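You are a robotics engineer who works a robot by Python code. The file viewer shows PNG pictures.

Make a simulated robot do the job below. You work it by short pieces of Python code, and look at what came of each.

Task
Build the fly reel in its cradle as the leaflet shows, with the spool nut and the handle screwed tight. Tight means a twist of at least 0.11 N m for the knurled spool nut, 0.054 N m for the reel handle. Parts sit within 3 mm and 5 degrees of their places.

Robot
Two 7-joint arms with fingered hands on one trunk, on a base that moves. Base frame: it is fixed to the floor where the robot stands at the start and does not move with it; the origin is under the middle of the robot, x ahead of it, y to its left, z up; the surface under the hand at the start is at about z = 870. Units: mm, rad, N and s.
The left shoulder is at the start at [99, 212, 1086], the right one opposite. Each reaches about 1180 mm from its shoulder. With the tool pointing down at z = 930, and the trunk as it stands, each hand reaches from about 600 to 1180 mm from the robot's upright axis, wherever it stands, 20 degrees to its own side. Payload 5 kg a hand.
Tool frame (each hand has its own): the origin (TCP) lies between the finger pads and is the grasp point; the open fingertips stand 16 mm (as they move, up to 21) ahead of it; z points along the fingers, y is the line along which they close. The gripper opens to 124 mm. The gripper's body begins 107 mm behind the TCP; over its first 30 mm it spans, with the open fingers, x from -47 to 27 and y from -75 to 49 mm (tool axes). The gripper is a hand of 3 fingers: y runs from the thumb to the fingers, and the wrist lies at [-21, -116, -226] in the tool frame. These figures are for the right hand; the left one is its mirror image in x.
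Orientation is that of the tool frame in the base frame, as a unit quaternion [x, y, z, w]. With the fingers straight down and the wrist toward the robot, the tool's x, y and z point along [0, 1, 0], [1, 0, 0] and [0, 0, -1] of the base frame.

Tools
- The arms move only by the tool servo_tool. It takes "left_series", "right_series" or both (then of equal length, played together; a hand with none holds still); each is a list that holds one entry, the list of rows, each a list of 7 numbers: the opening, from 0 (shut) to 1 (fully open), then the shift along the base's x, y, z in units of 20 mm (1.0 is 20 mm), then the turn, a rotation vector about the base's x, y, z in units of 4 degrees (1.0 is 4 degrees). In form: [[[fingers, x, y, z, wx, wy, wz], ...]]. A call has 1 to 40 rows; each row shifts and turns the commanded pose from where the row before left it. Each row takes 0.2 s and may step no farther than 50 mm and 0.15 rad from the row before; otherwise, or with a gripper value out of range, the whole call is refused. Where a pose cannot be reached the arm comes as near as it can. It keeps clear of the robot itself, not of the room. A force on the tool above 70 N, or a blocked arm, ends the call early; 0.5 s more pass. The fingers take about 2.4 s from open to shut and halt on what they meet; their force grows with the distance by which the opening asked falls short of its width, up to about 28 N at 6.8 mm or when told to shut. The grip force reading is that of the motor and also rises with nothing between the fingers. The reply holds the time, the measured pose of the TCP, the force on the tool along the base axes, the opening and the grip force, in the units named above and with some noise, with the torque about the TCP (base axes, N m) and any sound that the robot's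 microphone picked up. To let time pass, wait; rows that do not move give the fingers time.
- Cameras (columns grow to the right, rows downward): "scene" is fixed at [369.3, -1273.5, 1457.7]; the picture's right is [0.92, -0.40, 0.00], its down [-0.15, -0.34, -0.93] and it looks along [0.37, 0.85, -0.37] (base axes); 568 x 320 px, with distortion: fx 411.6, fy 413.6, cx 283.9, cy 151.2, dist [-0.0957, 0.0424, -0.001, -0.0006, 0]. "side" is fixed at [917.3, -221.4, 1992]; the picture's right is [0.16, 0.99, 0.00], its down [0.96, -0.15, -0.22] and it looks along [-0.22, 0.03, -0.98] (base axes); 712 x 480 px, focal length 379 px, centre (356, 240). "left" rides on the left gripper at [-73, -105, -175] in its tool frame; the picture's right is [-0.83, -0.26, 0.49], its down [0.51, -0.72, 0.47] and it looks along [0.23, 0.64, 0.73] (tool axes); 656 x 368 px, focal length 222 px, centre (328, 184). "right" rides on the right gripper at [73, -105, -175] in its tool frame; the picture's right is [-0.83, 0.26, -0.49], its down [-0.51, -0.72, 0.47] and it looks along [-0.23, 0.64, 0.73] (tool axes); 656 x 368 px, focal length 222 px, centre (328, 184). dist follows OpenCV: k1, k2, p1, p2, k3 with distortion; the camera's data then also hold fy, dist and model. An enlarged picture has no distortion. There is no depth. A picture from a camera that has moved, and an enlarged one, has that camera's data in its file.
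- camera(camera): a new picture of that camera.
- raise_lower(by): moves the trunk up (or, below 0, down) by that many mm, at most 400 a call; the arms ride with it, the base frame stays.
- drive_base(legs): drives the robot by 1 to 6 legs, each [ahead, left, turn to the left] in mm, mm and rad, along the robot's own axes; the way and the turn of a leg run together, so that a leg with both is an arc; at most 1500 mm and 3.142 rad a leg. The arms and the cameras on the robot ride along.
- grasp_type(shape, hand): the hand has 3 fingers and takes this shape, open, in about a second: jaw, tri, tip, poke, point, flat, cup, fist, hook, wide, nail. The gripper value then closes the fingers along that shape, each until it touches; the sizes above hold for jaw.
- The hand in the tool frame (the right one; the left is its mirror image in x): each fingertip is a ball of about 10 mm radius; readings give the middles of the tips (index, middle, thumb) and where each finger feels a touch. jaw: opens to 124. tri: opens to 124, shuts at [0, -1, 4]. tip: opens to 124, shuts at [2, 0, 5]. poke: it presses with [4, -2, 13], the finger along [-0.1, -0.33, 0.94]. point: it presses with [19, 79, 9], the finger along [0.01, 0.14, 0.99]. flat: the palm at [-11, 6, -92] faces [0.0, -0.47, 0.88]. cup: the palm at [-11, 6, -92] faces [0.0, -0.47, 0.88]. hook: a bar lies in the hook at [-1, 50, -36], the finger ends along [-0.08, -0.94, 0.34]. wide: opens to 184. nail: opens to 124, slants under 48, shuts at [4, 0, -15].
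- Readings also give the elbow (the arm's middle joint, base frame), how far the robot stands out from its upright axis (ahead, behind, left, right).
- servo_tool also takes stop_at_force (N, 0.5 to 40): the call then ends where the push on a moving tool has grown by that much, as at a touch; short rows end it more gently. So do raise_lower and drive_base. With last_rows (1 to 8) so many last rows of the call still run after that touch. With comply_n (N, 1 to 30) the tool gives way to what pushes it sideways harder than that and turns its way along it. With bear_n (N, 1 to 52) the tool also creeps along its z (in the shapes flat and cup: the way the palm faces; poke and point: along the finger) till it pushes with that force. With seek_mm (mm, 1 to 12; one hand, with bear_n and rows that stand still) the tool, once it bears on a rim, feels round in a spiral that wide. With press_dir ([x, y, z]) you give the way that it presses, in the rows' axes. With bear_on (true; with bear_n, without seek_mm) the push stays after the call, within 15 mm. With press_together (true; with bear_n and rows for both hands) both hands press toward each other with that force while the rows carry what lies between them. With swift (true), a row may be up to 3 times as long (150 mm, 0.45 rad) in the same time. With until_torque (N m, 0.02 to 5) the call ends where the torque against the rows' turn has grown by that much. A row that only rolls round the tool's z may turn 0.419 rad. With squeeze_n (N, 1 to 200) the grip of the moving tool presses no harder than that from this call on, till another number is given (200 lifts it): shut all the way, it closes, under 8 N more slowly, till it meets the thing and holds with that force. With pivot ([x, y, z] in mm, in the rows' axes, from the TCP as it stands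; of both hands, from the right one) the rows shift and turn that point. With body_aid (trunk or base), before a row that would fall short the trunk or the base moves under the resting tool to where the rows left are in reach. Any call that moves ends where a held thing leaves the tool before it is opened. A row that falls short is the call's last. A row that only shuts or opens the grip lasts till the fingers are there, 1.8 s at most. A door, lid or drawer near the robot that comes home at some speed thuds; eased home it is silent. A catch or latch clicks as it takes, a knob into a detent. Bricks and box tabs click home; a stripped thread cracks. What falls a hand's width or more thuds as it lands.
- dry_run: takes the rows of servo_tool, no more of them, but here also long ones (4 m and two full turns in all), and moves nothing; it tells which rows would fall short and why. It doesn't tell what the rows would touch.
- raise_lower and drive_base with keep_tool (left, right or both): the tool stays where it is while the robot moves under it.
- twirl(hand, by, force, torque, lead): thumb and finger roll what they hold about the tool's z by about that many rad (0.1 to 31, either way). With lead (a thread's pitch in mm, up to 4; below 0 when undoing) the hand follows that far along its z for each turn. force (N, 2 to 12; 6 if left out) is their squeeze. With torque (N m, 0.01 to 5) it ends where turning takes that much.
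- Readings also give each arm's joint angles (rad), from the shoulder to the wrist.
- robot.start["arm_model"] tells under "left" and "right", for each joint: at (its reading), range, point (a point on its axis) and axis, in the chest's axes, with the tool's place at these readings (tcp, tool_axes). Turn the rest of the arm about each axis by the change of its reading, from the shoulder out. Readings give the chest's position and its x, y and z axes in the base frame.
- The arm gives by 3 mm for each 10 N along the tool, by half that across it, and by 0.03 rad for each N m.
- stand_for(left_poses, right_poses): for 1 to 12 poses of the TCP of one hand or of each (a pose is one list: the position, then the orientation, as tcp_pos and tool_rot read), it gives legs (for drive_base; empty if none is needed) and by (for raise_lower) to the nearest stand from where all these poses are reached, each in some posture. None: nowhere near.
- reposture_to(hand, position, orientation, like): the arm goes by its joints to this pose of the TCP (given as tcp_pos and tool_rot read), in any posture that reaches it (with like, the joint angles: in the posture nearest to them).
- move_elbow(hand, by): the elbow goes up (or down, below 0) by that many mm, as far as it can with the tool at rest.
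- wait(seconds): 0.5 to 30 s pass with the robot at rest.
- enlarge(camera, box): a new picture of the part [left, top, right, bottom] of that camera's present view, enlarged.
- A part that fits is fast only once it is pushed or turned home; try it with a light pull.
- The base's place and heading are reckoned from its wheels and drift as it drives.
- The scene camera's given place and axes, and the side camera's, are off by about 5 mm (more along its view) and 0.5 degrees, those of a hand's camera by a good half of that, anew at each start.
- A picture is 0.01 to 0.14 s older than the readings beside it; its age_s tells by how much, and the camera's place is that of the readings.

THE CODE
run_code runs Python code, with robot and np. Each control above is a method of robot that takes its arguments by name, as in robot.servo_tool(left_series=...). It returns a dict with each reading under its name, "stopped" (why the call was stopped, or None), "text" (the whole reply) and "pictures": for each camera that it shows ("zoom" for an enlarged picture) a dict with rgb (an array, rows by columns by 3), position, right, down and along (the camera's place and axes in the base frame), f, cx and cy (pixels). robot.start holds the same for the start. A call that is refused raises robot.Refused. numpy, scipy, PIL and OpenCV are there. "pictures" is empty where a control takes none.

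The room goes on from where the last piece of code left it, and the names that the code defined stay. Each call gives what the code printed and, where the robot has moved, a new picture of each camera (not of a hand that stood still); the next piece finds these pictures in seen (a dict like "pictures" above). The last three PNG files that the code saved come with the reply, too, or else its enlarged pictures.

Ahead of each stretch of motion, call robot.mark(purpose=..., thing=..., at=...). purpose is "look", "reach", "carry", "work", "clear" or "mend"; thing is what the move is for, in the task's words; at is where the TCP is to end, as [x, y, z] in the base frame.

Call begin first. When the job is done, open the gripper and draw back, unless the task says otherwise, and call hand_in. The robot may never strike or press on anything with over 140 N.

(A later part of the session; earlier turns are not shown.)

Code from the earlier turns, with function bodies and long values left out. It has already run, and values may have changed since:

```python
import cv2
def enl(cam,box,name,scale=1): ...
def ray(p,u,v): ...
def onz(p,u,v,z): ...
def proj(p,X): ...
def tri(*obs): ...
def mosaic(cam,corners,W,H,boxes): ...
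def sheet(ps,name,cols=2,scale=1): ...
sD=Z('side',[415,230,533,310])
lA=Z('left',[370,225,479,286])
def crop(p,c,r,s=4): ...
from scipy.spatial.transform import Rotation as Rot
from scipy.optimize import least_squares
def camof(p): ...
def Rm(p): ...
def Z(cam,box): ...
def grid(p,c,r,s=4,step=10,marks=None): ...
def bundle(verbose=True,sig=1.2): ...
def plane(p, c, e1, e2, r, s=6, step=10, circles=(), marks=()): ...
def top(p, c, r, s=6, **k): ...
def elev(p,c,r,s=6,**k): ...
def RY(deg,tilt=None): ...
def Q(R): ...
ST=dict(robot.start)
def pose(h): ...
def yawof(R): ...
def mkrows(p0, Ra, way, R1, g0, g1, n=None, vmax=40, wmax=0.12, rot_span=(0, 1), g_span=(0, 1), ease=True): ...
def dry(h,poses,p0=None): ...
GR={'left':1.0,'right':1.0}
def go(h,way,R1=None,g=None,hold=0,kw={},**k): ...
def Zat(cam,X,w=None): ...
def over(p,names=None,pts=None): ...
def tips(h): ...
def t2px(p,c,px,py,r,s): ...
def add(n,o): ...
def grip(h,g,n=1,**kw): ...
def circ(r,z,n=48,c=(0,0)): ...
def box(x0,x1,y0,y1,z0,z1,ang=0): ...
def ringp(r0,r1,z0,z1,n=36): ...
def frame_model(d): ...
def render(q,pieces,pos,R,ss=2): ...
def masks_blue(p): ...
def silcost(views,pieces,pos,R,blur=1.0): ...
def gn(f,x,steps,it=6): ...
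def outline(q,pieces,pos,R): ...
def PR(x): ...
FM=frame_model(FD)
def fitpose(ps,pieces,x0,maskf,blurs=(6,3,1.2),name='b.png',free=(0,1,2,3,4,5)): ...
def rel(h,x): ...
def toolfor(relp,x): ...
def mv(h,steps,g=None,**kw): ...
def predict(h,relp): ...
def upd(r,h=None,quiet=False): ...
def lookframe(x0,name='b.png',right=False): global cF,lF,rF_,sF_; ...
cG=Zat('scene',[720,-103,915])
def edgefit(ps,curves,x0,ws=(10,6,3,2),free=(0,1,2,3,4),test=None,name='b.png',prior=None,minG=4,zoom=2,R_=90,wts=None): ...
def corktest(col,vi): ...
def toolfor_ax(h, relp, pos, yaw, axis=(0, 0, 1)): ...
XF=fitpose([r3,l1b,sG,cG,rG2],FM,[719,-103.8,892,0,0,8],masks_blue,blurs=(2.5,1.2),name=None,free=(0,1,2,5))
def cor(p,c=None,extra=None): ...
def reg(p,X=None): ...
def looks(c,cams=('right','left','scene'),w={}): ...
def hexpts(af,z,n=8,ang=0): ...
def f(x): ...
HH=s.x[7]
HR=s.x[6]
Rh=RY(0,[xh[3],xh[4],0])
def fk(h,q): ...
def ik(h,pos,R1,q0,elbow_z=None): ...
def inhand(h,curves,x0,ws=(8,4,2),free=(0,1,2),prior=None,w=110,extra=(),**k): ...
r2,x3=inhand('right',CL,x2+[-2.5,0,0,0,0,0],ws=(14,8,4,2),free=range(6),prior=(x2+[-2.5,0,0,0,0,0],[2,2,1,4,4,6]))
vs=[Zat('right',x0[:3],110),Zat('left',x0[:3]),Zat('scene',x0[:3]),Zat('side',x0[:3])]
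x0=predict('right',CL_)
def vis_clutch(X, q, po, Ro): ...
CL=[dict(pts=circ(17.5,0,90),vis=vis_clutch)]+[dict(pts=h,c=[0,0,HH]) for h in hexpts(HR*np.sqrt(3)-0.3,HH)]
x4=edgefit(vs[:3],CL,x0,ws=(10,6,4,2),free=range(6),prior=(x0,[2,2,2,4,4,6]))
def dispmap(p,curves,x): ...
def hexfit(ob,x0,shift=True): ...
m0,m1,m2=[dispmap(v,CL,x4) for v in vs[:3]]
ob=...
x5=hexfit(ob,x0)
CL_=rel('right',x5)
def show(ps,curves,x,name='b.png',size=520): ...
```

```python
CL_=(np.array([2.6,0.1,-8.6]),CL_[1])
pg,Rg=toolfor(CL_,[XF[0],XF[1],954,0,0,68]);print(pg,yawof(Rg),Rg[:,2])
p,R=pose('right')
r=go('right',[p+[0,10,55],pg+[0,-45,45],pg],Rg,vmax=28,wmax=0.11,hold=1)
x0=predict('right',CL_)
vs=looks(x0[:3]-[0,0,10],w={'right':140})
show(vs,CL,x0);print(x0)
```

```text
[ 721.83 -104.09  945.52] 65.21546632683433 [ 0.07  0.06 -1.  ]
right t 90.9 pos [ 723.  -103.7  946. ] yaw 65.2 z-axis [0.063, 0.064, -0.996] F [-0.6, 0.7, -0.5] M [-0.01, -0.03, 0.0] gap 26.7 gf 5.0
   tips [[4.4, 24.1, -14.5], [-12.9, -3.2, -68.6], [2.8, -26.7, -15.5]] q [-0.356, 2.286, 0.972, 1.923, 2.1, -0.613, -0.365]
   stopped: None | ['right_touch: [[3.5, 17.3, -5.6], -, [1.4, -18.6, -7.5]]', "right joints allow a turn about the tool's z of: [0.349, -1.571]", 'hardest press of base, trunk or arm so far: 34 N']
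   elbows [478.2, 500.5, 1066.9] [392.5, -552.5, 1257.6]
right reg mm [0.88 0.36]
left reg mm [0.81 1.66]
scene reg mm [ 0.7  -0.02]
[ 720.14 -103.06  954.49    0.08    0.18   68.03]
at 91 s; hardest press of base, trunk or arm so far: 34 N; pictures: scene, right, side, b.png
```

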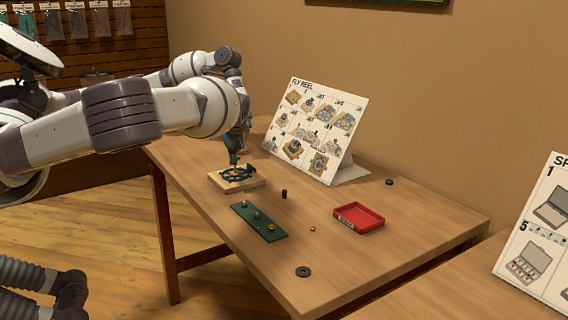

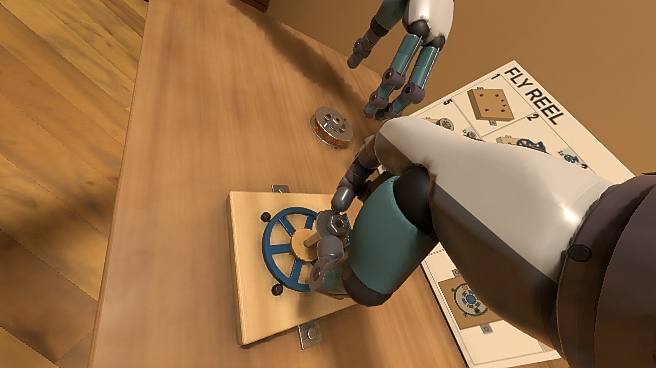

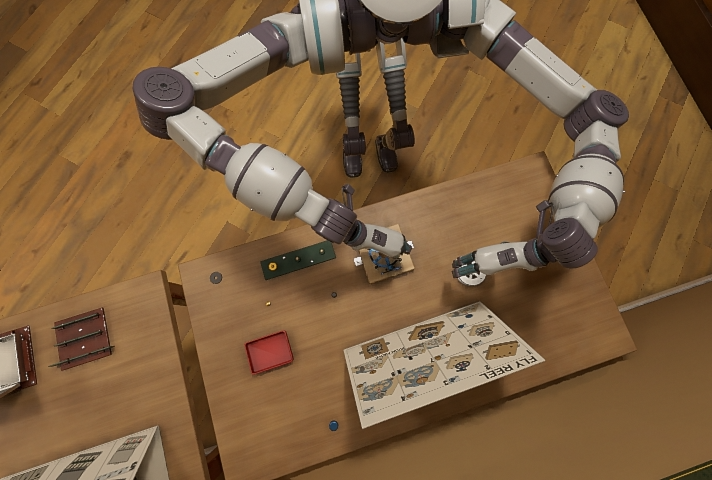

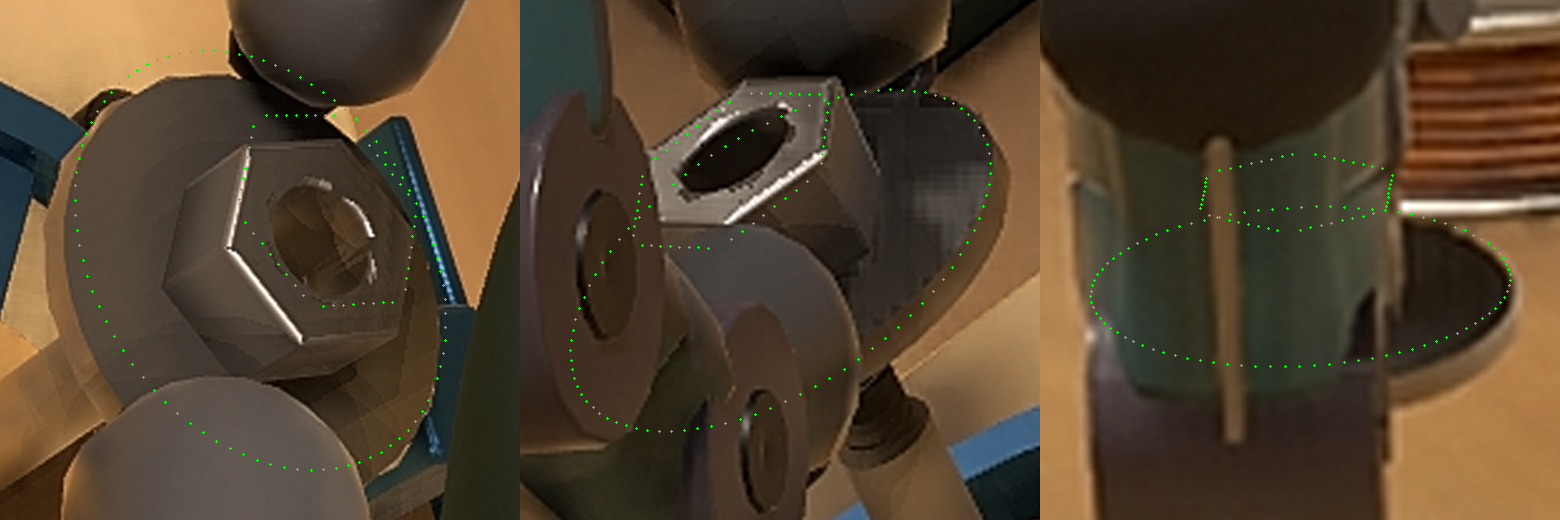

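```python
m0,m1,m2=[dispmap(v,CL,x0) for v in vs[:3]]
ob=[(vs[0],m0([(248,142),(229,248),(301,343),(398,336),(341,140)]),m0([(162,286),(184,190),(350,374)])),
(vs[1],m1([(834,78),(826,152),(732,224),(648,152),(748,78)]),m1([(878,170),(868,250)]))]
x5=hexfit(ob,x0,shift=False);print(x5)
def near(X,q,po,Ro):
    L=(X-po)@Ro;o=(q['position']-po)@Ro;n=L.copy();n[:,2]=0;n/=np.linalg.norm(n,axis=1)[:,None];d=o-L;d/=np.linalg.norm(d,axis=1)[:,None]
    return ((n*d).sum(1)>0.2)
CL2=CL+[dict(pts=circ(17.5,-3,90),vis=lambda *a:near(*a)&vis_clutch(*a))]
x6=edgefit(vs[:2],CL2,x5,ws=(3,2),free=range(6),prior=(x5,[.5,.5,.5,1,1,1]),name=None);print(x6,x6[:2]-XF[:2],rel('right',x6)[0],rel('right',x6)[1][:,2])
show(vs,CL2,x6)
```

```text
res 0.79 shifts [0. 0.]
[ 719.45 -105.32  954.07    1.74   -1.34   68.54]
n [65, 8, 8, 8, 8, 8, 7, 19, 43, 8, 8, 8, 8, 6, 7, 18] med res 0.52
[ 719.33 -105.1   954.03    1.23   -0.61   68.6 ] [ 0.39 -1.65] [ 2.49 -2.12 -8.32] [-0.03  0.06 -1.  ]
at 91 s; hardest press of base, trunk or arm so far: 34 N; pictures: b.png
```

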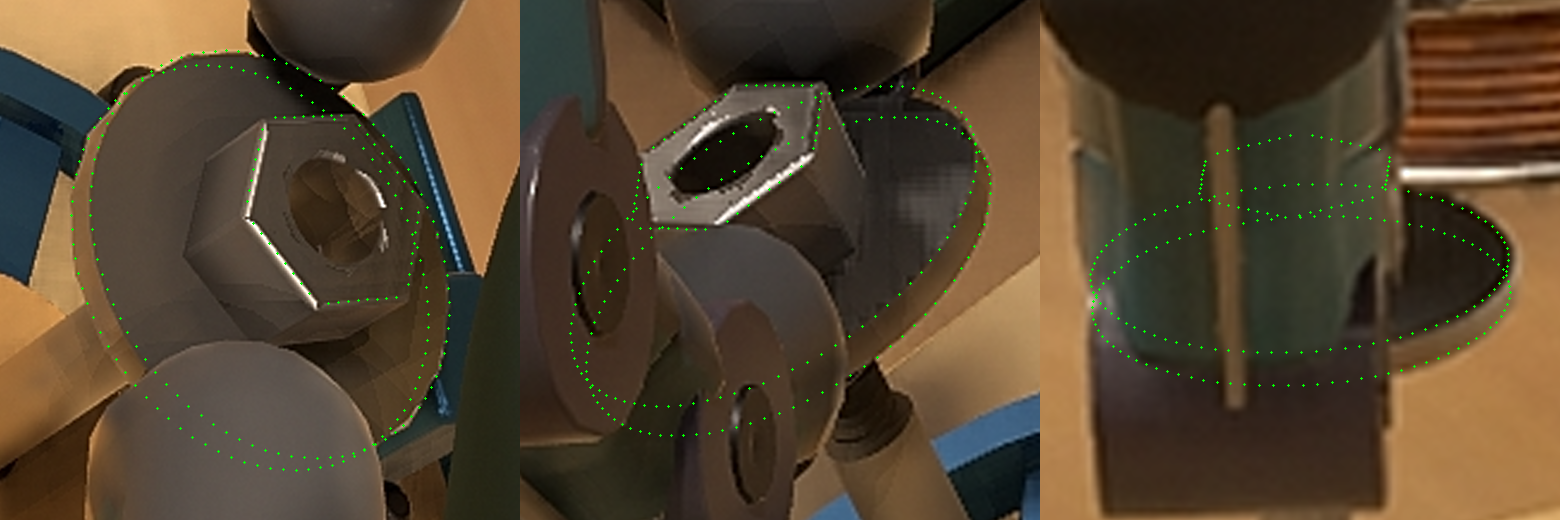

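```python
CL_=rel('right',x6)
r=mv('right',[[-0.2,0.7,-1.5,-0.5,0.3,0],[-0.1,0.6,-2,-0.5,0.3,0]]+[[0,0,-2.5]]*4,stop_at_force=2.5)
def measCL():
    global vs,CL_
    x0=predict('right',CL_);vs=looks(x0[:3]-[0,0,6],w={'right':140})
    # coarse search on the hexagon's top, then edges
    best=None
    x=edgefit(vs[:2],CL2,x0,ws=(7,4,3,2),free=(0,1,2),prior=(x0,[1,1,1,1,1,1]),name=None)
    x=edgefit(vs[:2],CL2,x,ws=(3,2),free=range(6),prior=(x,[.5,.5,.5,1,1,1]),name=None);show(vs,CL2,x);print(x0,x,x[:2]-XF[:2]);return x
x6=measCL()
```

```text
right t 92.5 pos [ 724.  -103.2  933.3] yaw 65.3 z-axis [0.054, 0.05, -0.997] F [0.4, -0.6, 0.0] M [0.02, -0.02, 0.04] gap 26.7 gf 5.2
   tips [[4.4, 24.1, -14.5], [-12.9, -3.2, -68.6], [2.8, -26.7, -15.5]] q [-0.363, 2.3, 0.956, 1.923, 2.084, -0.606, -0.354]
   stopped: None | ['right_touch: [[3.6, 17.0, -5.8], -, [1.6, -18.5, -7.0]]', "right joints allow a turn about the tool's z of: [0.349, -1.571]", 'hardest press of base, trunk or arm so far: 34 N']
   elbows [478.2, 500.5, 1066.9] [393.4, -550.8, 1257.5]
right reg mm [ 1.93 -0.  ]
left reg mm [0.88 1.67]
scene reg mm [ 0.99 -0.25]
n [63, 8, 8, 8, 8, 7, 8, 19, 41, 8, 8, 8, 8, 2, 6, 19] med res 0.73
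n [67, 8, 8, 8, 8, 1, 8, 19, 44, 8, 8, 8, 8, 3, 6, 19] med res 0.52
[ 720.41 -104.49  941.38    0.41   -0.08   68.71] [ 719.35 -104.12  941.03    1.07   -1.31   68.65] [ 0.4  -0.67]
at 93 s; hardest press of base, trunk or arm so far: 34 N; pictures: scene, right, side, b.png
```

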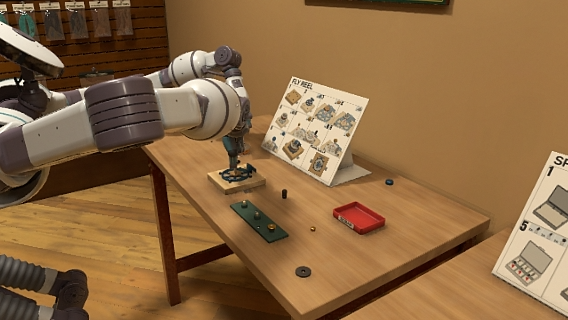

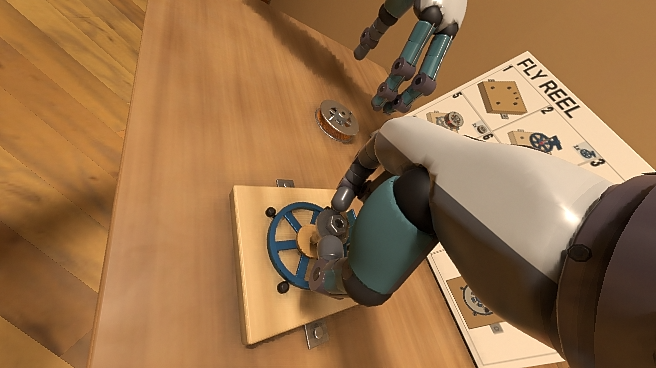

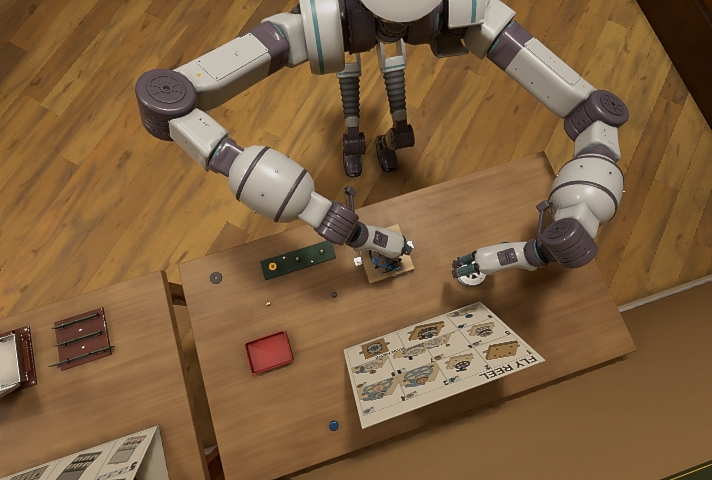

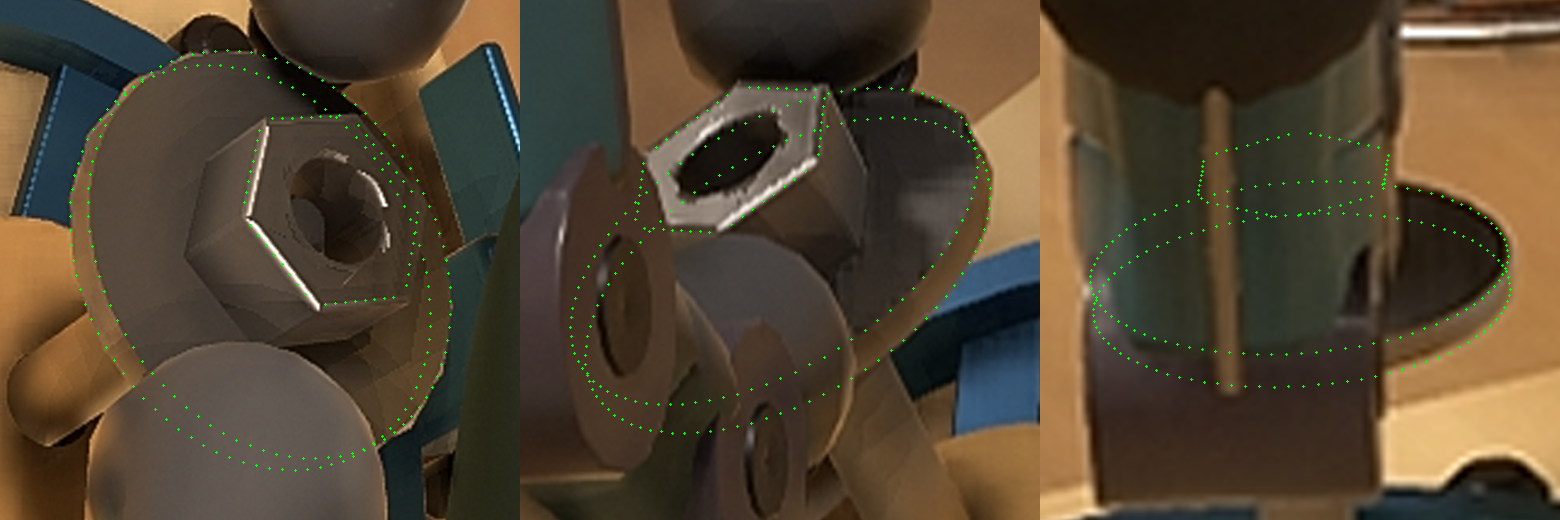

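```python
CL_=rel('right',x6)
r=mv('right',[[-0.3,0.5,-0.5],[0,0.1,-1.2],[0,0,-1.5],[0,0,-1.5],[0,0,-2.5]]+[[0,0,-4.5]]*5+[[0,0,-1.5]]*6,stop_at_force=3.5)
x6=measCL()
```

```text
right t 96.0 pos [ 722.5 -101.2  899.4] yaw 65.3 z-axis [0.057, 0.047, -0.997] F [-0.3, 0.3, 1.0] M [-0.04, -0.03, 0.01] gap 26.8 gf 4.8
   tips [[4.4, 24.1, -14.5], [-12.9, -3.2, -68.6], [2.8, -26.7, -15.5]] q [-0.4, 2.307, 0.93, 1.932, 2.046, -0.552, -0.347]
   stopped: stopped in row 15 (right hand): the force on the tool changed by as much as was asked; the commanded pose now lies on the row's line, as far along as the tool got | ['right_touch: [[2.8, 17.2, -6.3], -, [1.6, -19.0, -7.1]]', "right joints allow a turn about the tool's z of: [0.175, -1.571]", 'hardest press of base, trunk or arm so far: 34 N', "stopped in row 15 (right hand): the force on the tool changed by as much as was asked; the commanded pose now lies on the row's line, as far along as the tool got"]
   elbows [478.2, 500.5, 1066.9] [404.2, -546.6, 1246.6]
right reg mm [0.81 0.06]
left reg mm [0.64 1.33]
scene reg mm [0.18 0.07]
n [65, 8, 8, 8, 8, 7, 1, 18, 43, 8, 8, 8, 2, 6, 5, 17] med res 0.51
n [65, 8, 8, 8, 8, 6, 1, 18, 42, 8, 8, 8, 2, 6, 5, 17] med res 0.54
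[ 717.82 -102.09  907.12    0.91   -1.51   68.64] [ 719.13 -103.18  907.48    1.46   -1.01   68.64] [0.18 0.27]
at 96 s; hardest press of base, trunk or arm so far: 34 N; pictures: scene, right, side, b.png
```

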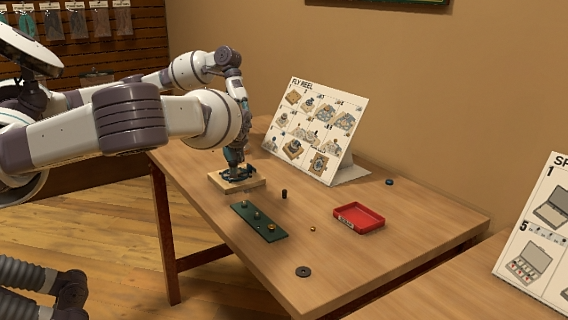

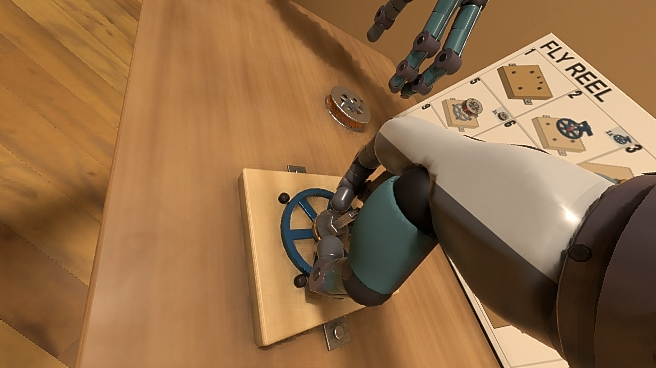

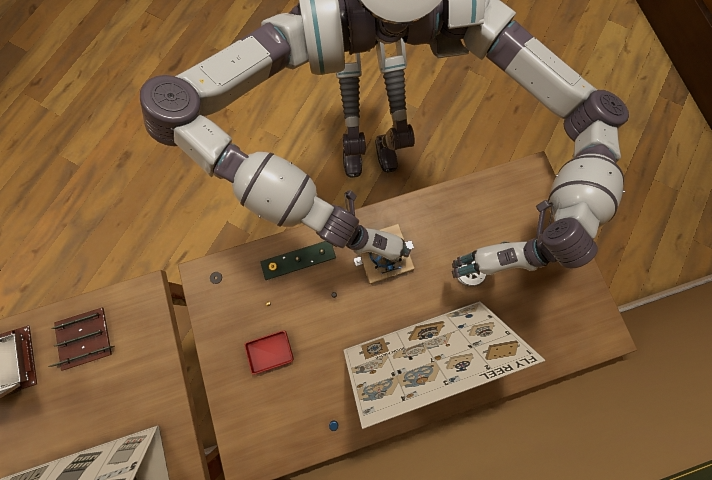

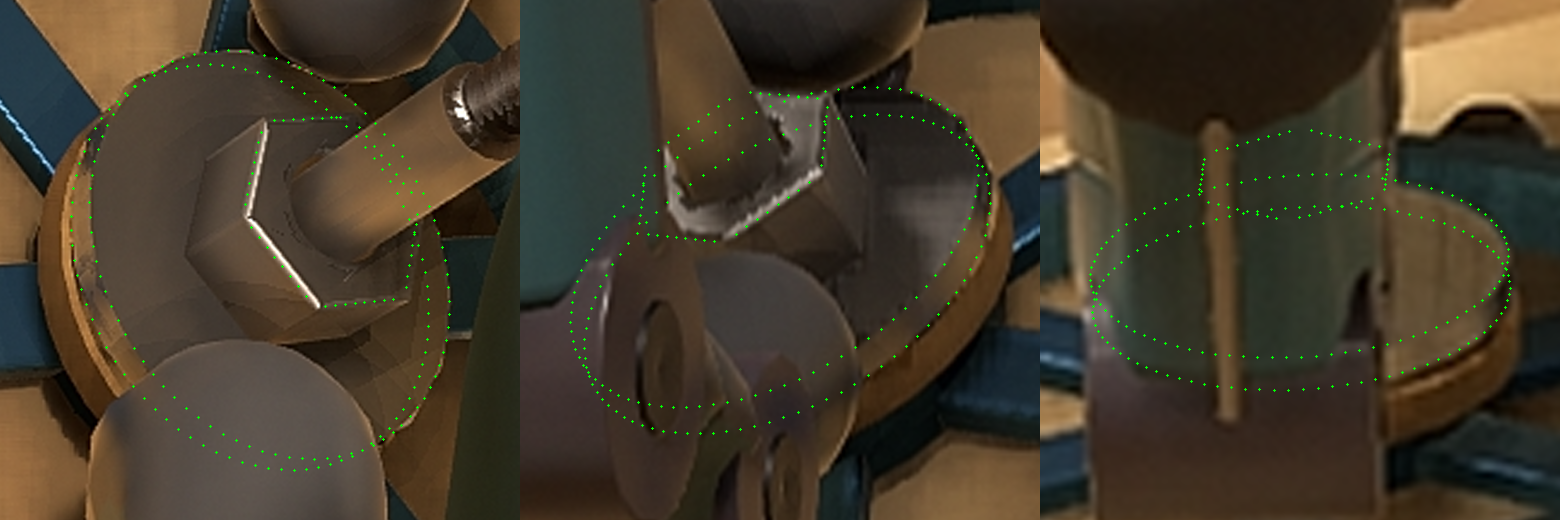

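```python
robot.mark(purpose='clear',thing='hex clutch plate',at=[800,-410,1000])
p,R=pose('right')
rows=[[0.31,0,0,0,0,0,0],[0.31,0,0,0.1,0,0,0],[0.33,0,0,0.45,0,0,0],[0.33,0,0,0.9,0,0,0],[0.33,0,0,1.1,0,0,0]]
p1_=p+[0,0,51];rows+=mkrows(p1_,R,[p1_+[0,-3,60],[760,-260,1010],[800,-410,1000]],RY(58),0.33,0.2,g_span=(0.3,1))
GR['right']=0.2
r=upd(robot.servo_tool(right_series=[rows]),'right')
vs=[Zat(k,[719,-103,915]) for k in ('right','left','scene','side')]
XF2=fitpose(vs,FM,XF,masks_blue,blurs=(2.5,1.2),name=None,free=(0,1,5));print(XF,XF2)
vs=[reg(v) for v in vs]
CL3=[dict(pts=circ(17.5,0,90))]+[dict(pts=h,c=[0,0,HH]) for h in hexpts(HR*np.sqrt(3)-0.3,HH)]
x7=np.r_[XF[:2],906.5,0,0,68.6];show(vs,CL3,x7)
sheet(vs,'a.png')
```

```text
right t 100.7 pos [ 800.5 -411.1  999.4] yaw 58.2 z-axis [-0.002, 0.007, -1.0] F [-0.1, 0.1, -0.3] M [0.0, -0.01, -0.01] gap 26.1 gf 0.1
   tips [[5.2, 22.3, -15.2], [-13.3, -4.2, -57.9], [3.0, -24.0, -17.9]] q [-0.361, 2.073, 1.014, 1.436, 2.309, -1.103, -0.834]
   stopped: None | ["right joints allow a turn about the tool's z of: [3.491, -1.745]", 'hardest press of base, trunk or arm so far: 34 N']
   elbows [478.2, 500.5, 1066.9] [323.3, -615.1, 1213.3]
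[ 718.95 -103.45  892.07    0.      0.      8.01] [ 720.08 -105.35  892.07    0.      0.      7.78]
right reg mm [ 1.7  -0.88]
left reg mm [0.69 1.38]
scene reg mm [ 0.78 -0.3 ]
side reg mm [-0.13  0.35]
at 101 s; hardest press of base, trunk or arm so far: 34 N; pictures: scene, right, side, b.png, a.png
```

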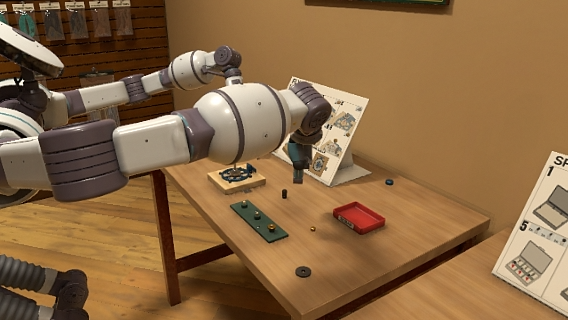

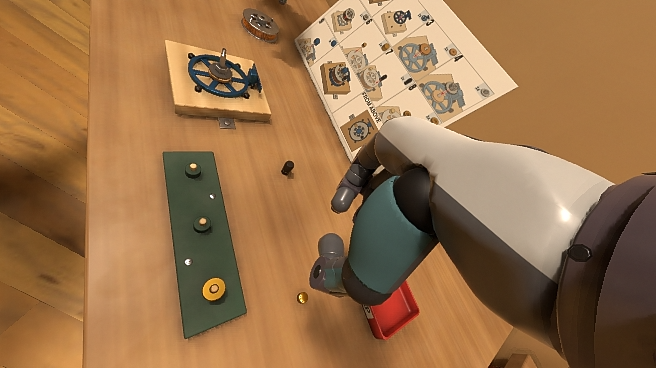

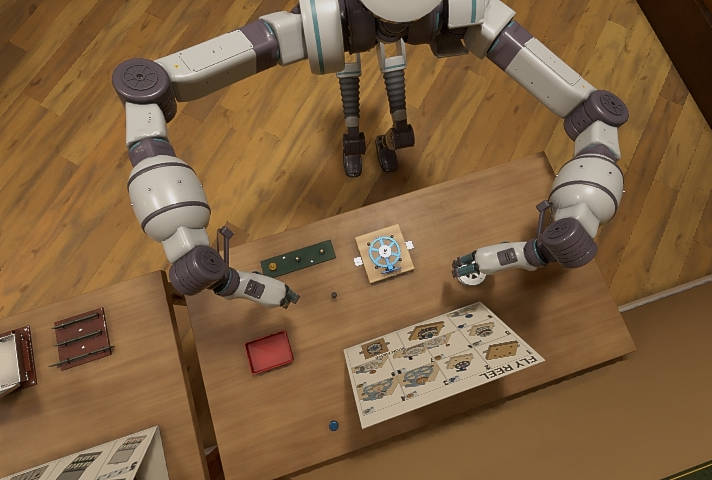

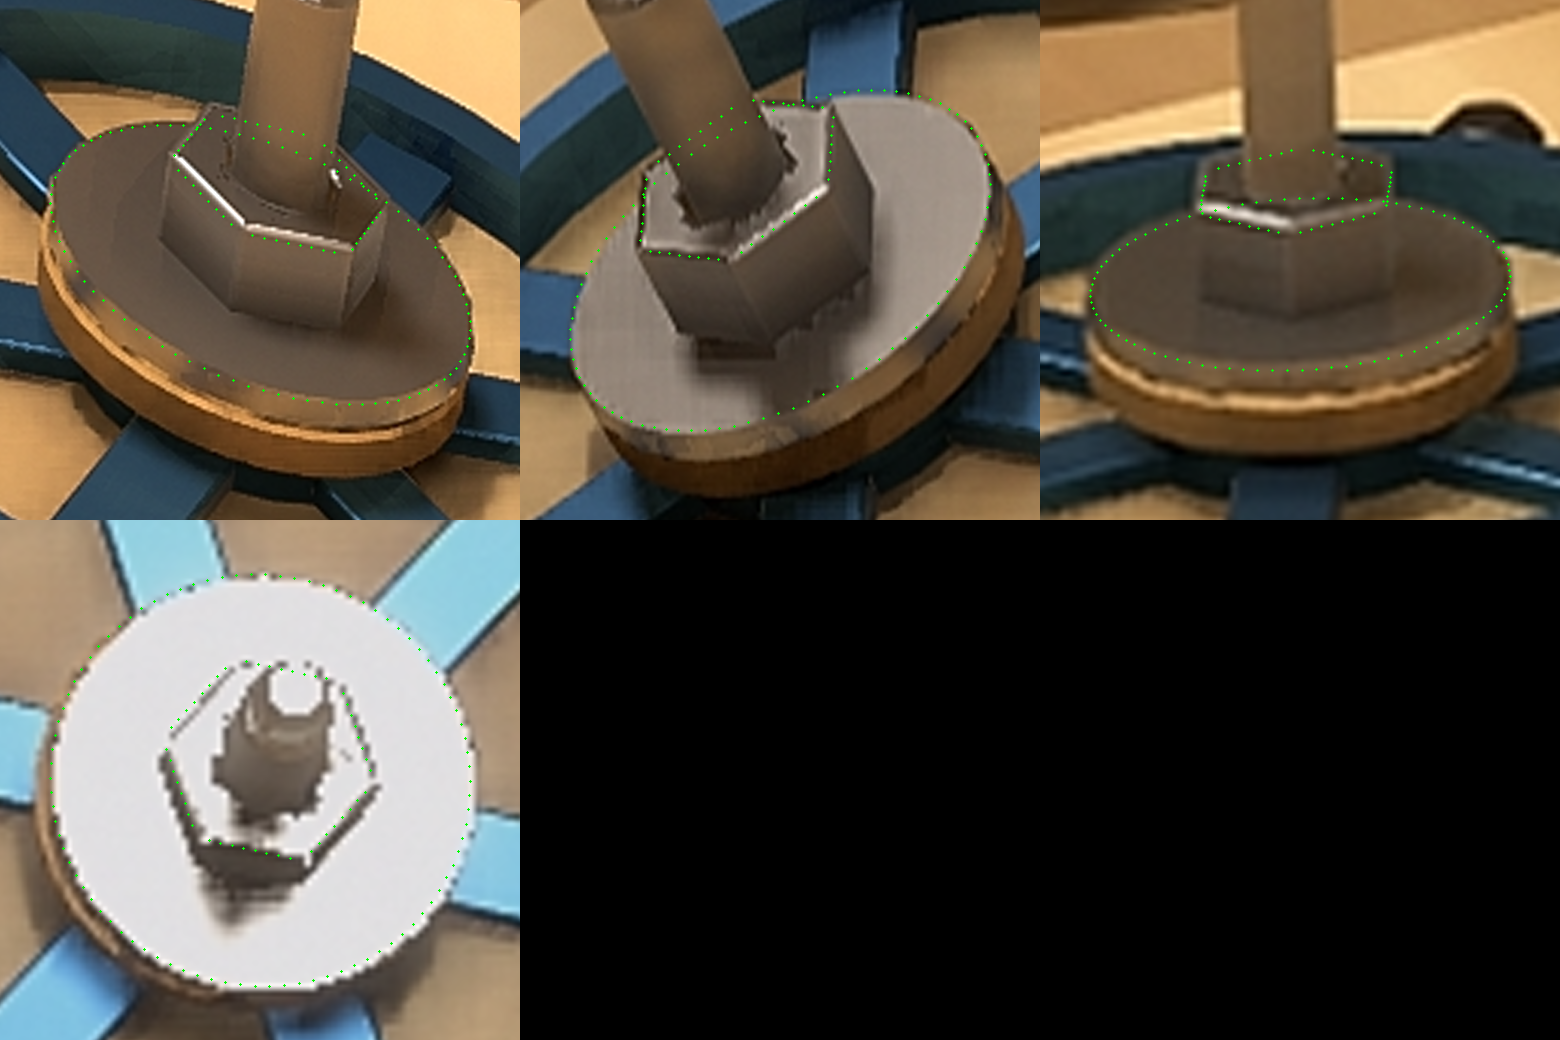

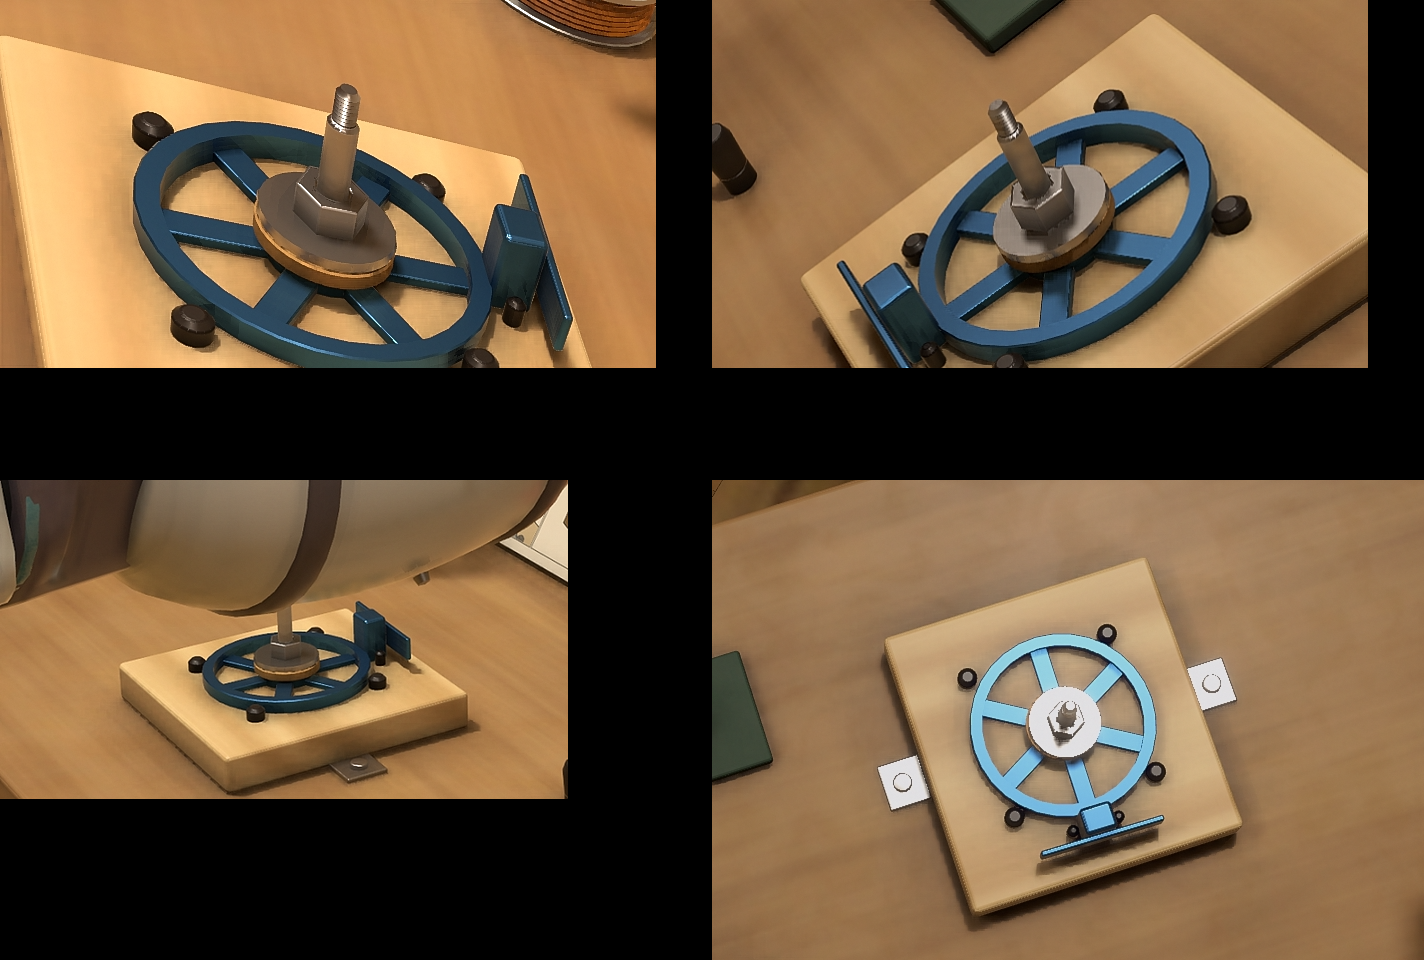

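```python
def simpath(h,poses,n=8):
    q=np.array(ST[h+'_joint angles'],float);p0,R0_=pose(h)
    for pos,R1 in poses:
        rv=Rot.from_matrix(R1@R0_.T).as_rotvec()
        for t in np.linspace(0,1,n+1)[1:]:
            q,e,err=ik(h,p0+(np.array(pos)-p0)*t,Rot.from_rotvec(rv*t).as_matrix()@R0_,q)
        print(np.round(pos),'q',q,'elbow',e.round(),'err %.1f'%err);p0,R0_=np.array(pos,float),R1
simpath('left',[([813,139.4,935],RY(-120)),([813,139.4,888],RY(-120)),([813,139.4,980],RY(-110)),([719,-103.5,970],RY(-60)),([719,-103.5,922],RY(-60))])
```

```text
[813. 139. 935.] q [ 2.07  0.57 -1.17  1.22  2.01 -1.74 -1.35] elbow [ 517.  442. 1050.] err 0.0
[813. 139. 888.] q [ 2.02  0.58 -1.19  1.23  1.98 -1.7  -1.38] elbow [ 512.  445. 1028.] err 0.0
[813. 139. 980.] q [ 2.12  0.6  -1.15  1.27  2.01 -1.68 -1.16] elbow [ 510.  456. 1069.] err 0.0
[ 719. -104.  970.] q [ 2.17  0.5  -1.31  1.81  1.44 -1.2   0.27] elbow [ 534.  411. 1085.] err 0.0
[ 719. -104.  922.] q [ 2.11  0.51 -1.34  1.83  1.38 -1.15  0.28] elbow [ 531.  416. 1060.] err 0.0
at 101 s; hardest press of base, trunk or arm so far: 34 N; pictures: none, as the robot has not moved
```

```python
robot.mark(purpose='reach',thing='spool',at=[813,139.4,888])
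r=go('left',[[813,139.4,965],[813,139.4,925]],RY(-120),g=0.82,vmax=20,wmax=0.11,rot_span=(0,0.85))
SPL=[dict(pts=circ(42.5,0,120)),dict(pts=circ(24.8,0,60)),dict(pts=circ(12.5,8.4,48)),dict(pts=circ(4.5,8.4,24))]
xs0=np.r_[813.1,139.4,892,0,0,-142.1]
def spokes():
    out=[]
    for a in range(0,360,60):
        for s in(-3,3):
            out.append(dict(pts=np.array([[u,s,0] for u in np.linspace(16,23,4)])@Rot.from_euler('z',a,degrees=True).as_matrix().T,c=Rot.from_euler('z',a,degrees=True).apply([19.5,0,0])))
    return out
SPL2=SPL+spokes()
xs=edgefit([sD,lA,cG],SPL2,xs0,ws=(4,2),free=(0,1,2,5),name='a.png');print(xs)
z=Zat('left',xs[:3],200);x=edgefit([z],SPL2,xs,ws=(10,5,2),free=(0,1),name='b.png');print(x,rel('left',x)[0])
```

```text
left t 103.0 pos [813.6 139.4 925.7] yaw -120.3 z-axis [-0.001, -0.004, -1.0] F [-0.4, 0.5, -0.4] M [0.01, 0.02, 0.0] gap 103.0 gf 0.0
   tips [[-13.2, 61.1, 5.1], [12.8, 60.7, 4.8], [0.0, -62.2, 4.0]] q [2.068, 0.571, -1.169, 1.223, 2.002, -1.738, -1.351]
   stopped: None | ["left joints allow a turn about the tool's z of: [1.571, -4.538]", 'hardest press of base, trunk or arm so far: 34 N']
   elbows [516.1, 440.9, 1041.7] [322.6, -616.6, 1212.0]
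n [120, 51, 48, 24, 4, 4, 4, 4, 4, 4, 4, 4, 4, 4, 4, 4, 120, 48, 48, 24, 4, 4, 4, 4, 4, 4, 4, 4, 4, 4, 4, 4, 91, 55, 40, 24, 4, 4, 4, 3, 4, 4, 4, 4, 3, 4, 4, 4] med res 0.72
[ 813.04  139.28  892.13    0.      0.   -142.23]
Traceback (most recent call last):
  File "code67", line 14, in <module>
    z=Zat('left',xs[:3],200);x=edgefit([z],SPL2,xs,ws=(10,5,2),free=(0,1),name='b.png');print(x,rel('left',x)[0])
                               ~~~~~~~^^^^^^^^^^^^^^^^^^^^^^^^^^^^^^^^^^^^^^^^^^^^^^^^^
  File "code44", line 28, in edgefit
    sol=least_squares(f,x[free],loss='cauchy',f_scale=max(0.6,w/5));x[free]=sol.x
  File "code44", line 27, in f
    return np.concatenate(r)
           ~~~~~~~~~~~~~~^^^
ValueError: need at least one array to concatenate
at 103 s; hardest press of base, trunk or arm so far: 34 N; pictures: scene, left, side, a.png
```

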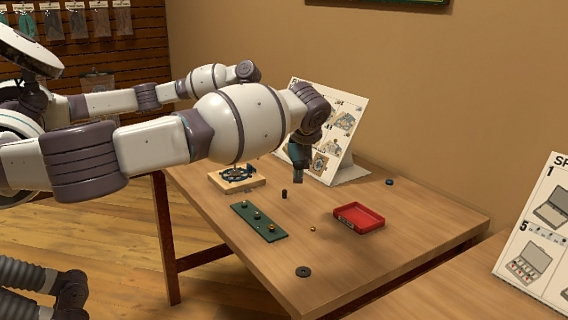

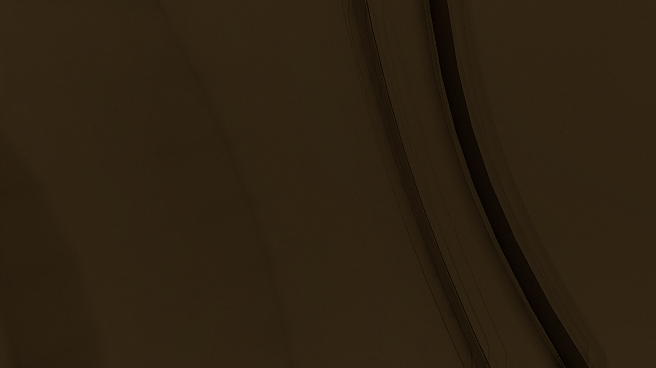

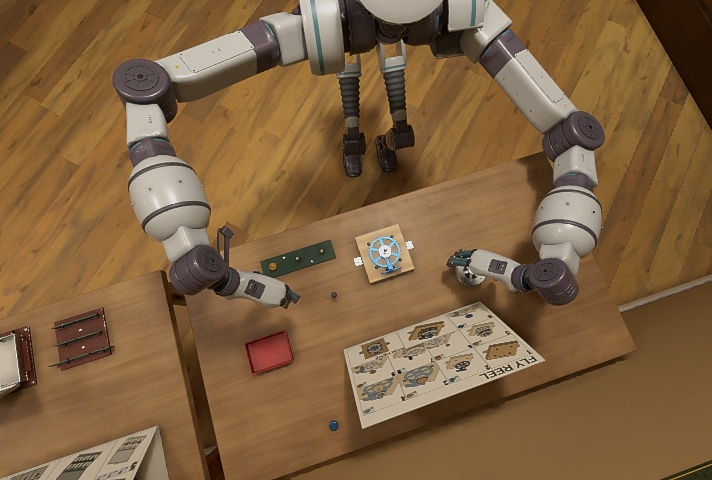

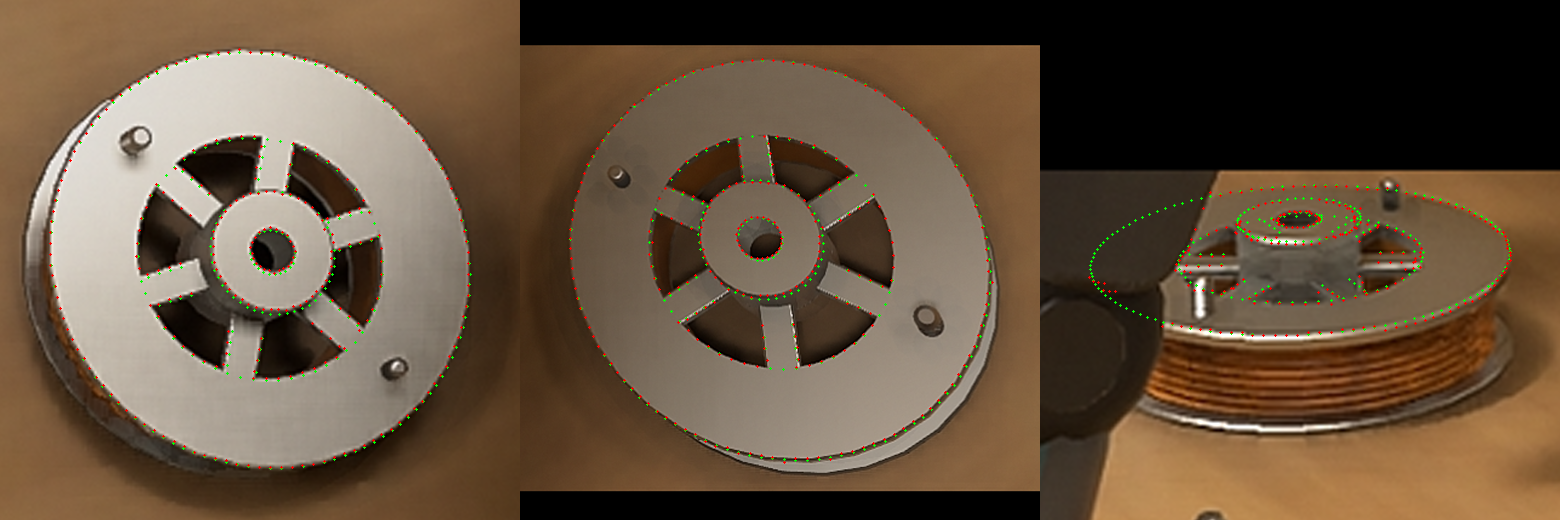

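```python
p,R=pose('left');tg=xs[:2]-(R@[0,0.5,0])[:2];d=tg-p[:2]
r=mv('left',[[d[0]/2,d[1]/2,-5]]*2+[[0,0,-5]]*4+[[0,0,-3],[0,0,-2],[0,0,-2]],stop_at_force=3.5);print(tips('left'))
r=grip('left',0.5,3,squeeze_n=10);print(tips('left'))
vs=[Zat('side',xs[:3]),Zat('right',xs[:3])];sheet(vs,'a.png')
```

```text
left t 105.2 pos [813.1 139.5 887.2] yaw -120.3 z-axis [-0.001, -0.002, -1.0] F [-0.9, -0.1, 0.2] M [-0.01, 0.0, -0.01] gap 103.0 gf 0.0
   tips [[-13.2, 61.1, 5.1], [12.8, 60.7, 4.8], [0.0, -62.2, 4.0]] q [2.021, 0.579, -1.183, 1.236, 1.979, -1.7, -1.379]
   stopped: None | ["left joints allow a turn about the tool's z of: [1.571, -4.538]", 'hardest press of base, trunk or arm so far: 34 N']
   elbows [510.5, 445.2, 1024.5] [324.2, -615.6, 1215.1]
[array([770.9 ,  93.37, 882.21]), array([793.56,  80.61, 882.52]), array([844.45, 193.21, 883.08])]
left t 106.9 pos [813.2 139.5 887. ] yaw -120.0 z-axis [0.0, -0.0, -1.0] F [-0.1, 0.1, -0.2] M [0.03, 0.01, 0.01] gap 75.2 gf 10.6
   tips [[-12.3, 46.8, 5.0], [13.2, 45.8, 4.7], [-0.3, -48.3, 4.1]] q [2.021, 0.579, -1.183, 1.236, 1.979, -1.7, -1.379]
   stopped: None | ['left_mean force: [-0.03, 0.03, -0.13]', 'left_touch: [[-10.8, 42.0, -2.7], [10.7, 40.4, 3.1], [0.5, -41.2, -0.8]]', 'right_mean force: [-0.17, -0.15, -0.07]', "left joints allow a turn about the tool's z of: [1.571, -4.538]", 'hardest press of base, trunk or arm so far: 34 N']
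   elbows [510.5, 445.2, 1024.5] [324.2, -615.6, 1215.1]
[array([779.14, 105.13, 882.  ]), array([801.72,  93.24, 882.3 ]), array([837.1 , 181.47, 882.9 ])]
at 107 s; hardest press of base, trunk or arm so far: 34 N; pictures: scene, left, side, a.png
```

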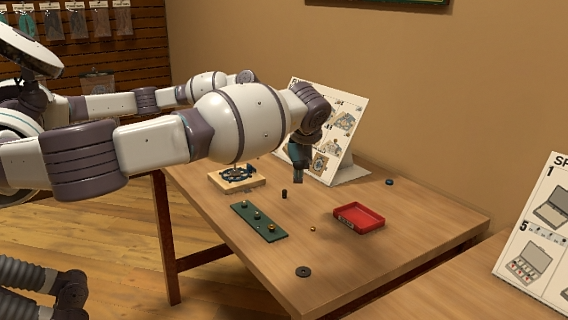

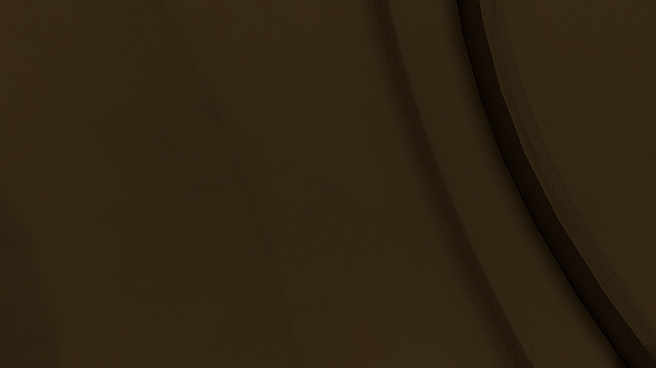

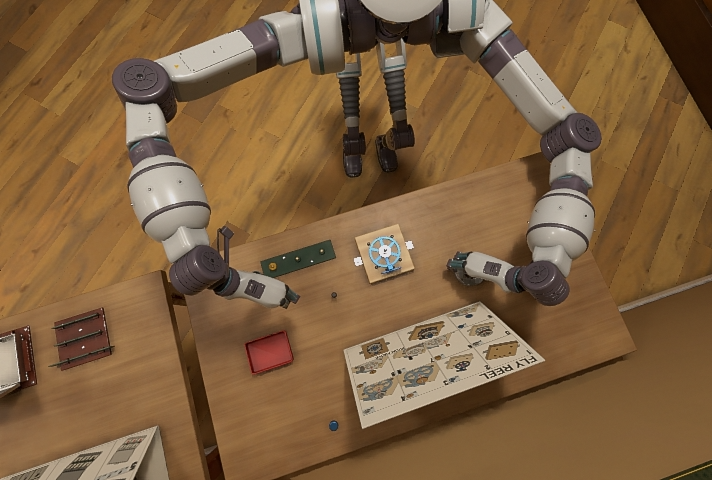

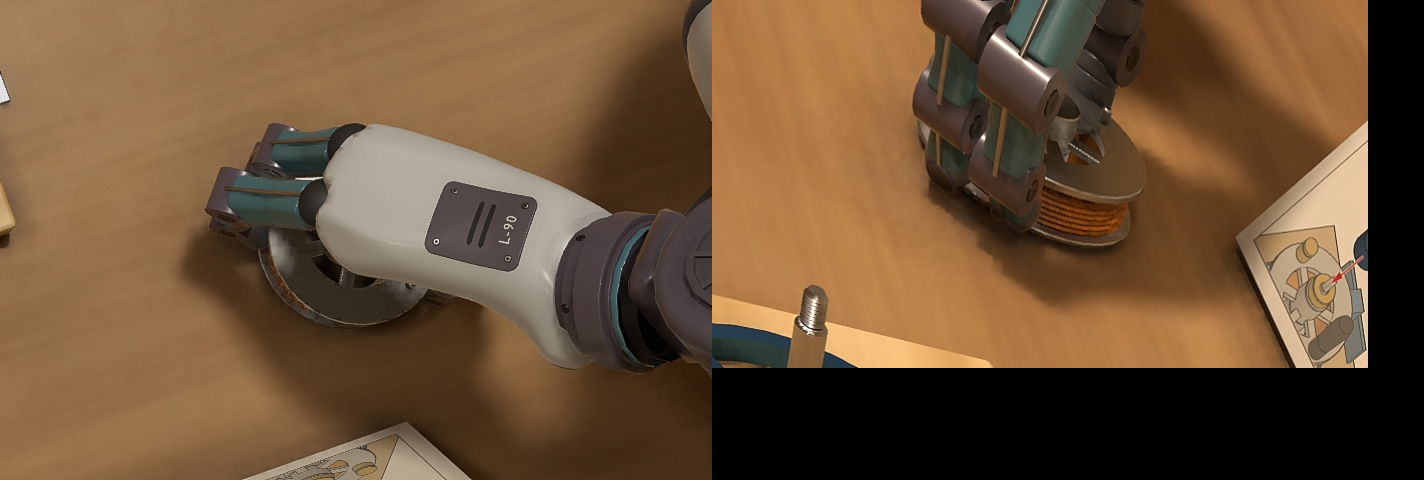

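```python
robot.mark(purpose='carry',thing='spool',at=[719,-103.5,923])
p,R=pose('left');SP_=rel('left',np.r_[p[:2]+(R@[0,0,0])[:2],892.1,0,0,-142.2])
pg,Rg=toolfor(SP_,[XF[0],XF[1],975,0,0,-81.7]);print(pg,yawof(Rg))
r=go('left',[p+[0,0,85],pg+[45,110,50],pg+[0,0,22],pg],Rg,vmax=28,wmax=0.1,rot_span=(0.08,0.9),hold=1)
x0=predict('left',SP_)
vs=looks(x0[:3]-[0,0,20],cams=('left','right','scene','side'),w={'left':260,'right':130})
show(vs,SPL2,x0);print(x0)
```

```text
[ 718.95 -103.45  969.9 ] -59.51782735331741
left t 110.9 pos [ 718.2 -101.8  971.5] yaw -59.9 z-axis [-0.001, -0.002, -1.0] F [-0.9, 0.5, -0.9] M [0.03, 0.03, -0.03] gap 72.8 gf 10.3
   tips [[-12.3, 46.8, 5.0], [12.1, 45.4, 5.0], [0.0, -47.7, 2.6]] q [2.183, 0.508, -1.33, 1.815, 1.442, -1.176, 0.283]
   stopped: None | ['left_touch: [[-11.2, 42.2, -2.5], [9.6, 40.5, 3.1], [0.6, -42.0, -2.3]]', "left joints allow a turn about the tool's z of: [2.967, -3.316]", 'hardest press of base, trunk or arm so far: 34 N']
   elbows [531.3, 413.2, 1091.9] [325.9, -618.2, 1213.4]
left reg mm [-1.58  2.74]
right reg mm [ 0.14 -0.31]
scene reg mm [ 0.84 -0.36]
side reg mm [-0.08  0.45]
[ 718.21 -101.79  976.6    -0.14    0.08  -82.05]
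at 111 s; hardest press of base, trunk or arm so far: 34 N; pictures: scene, left, side, b.png
```

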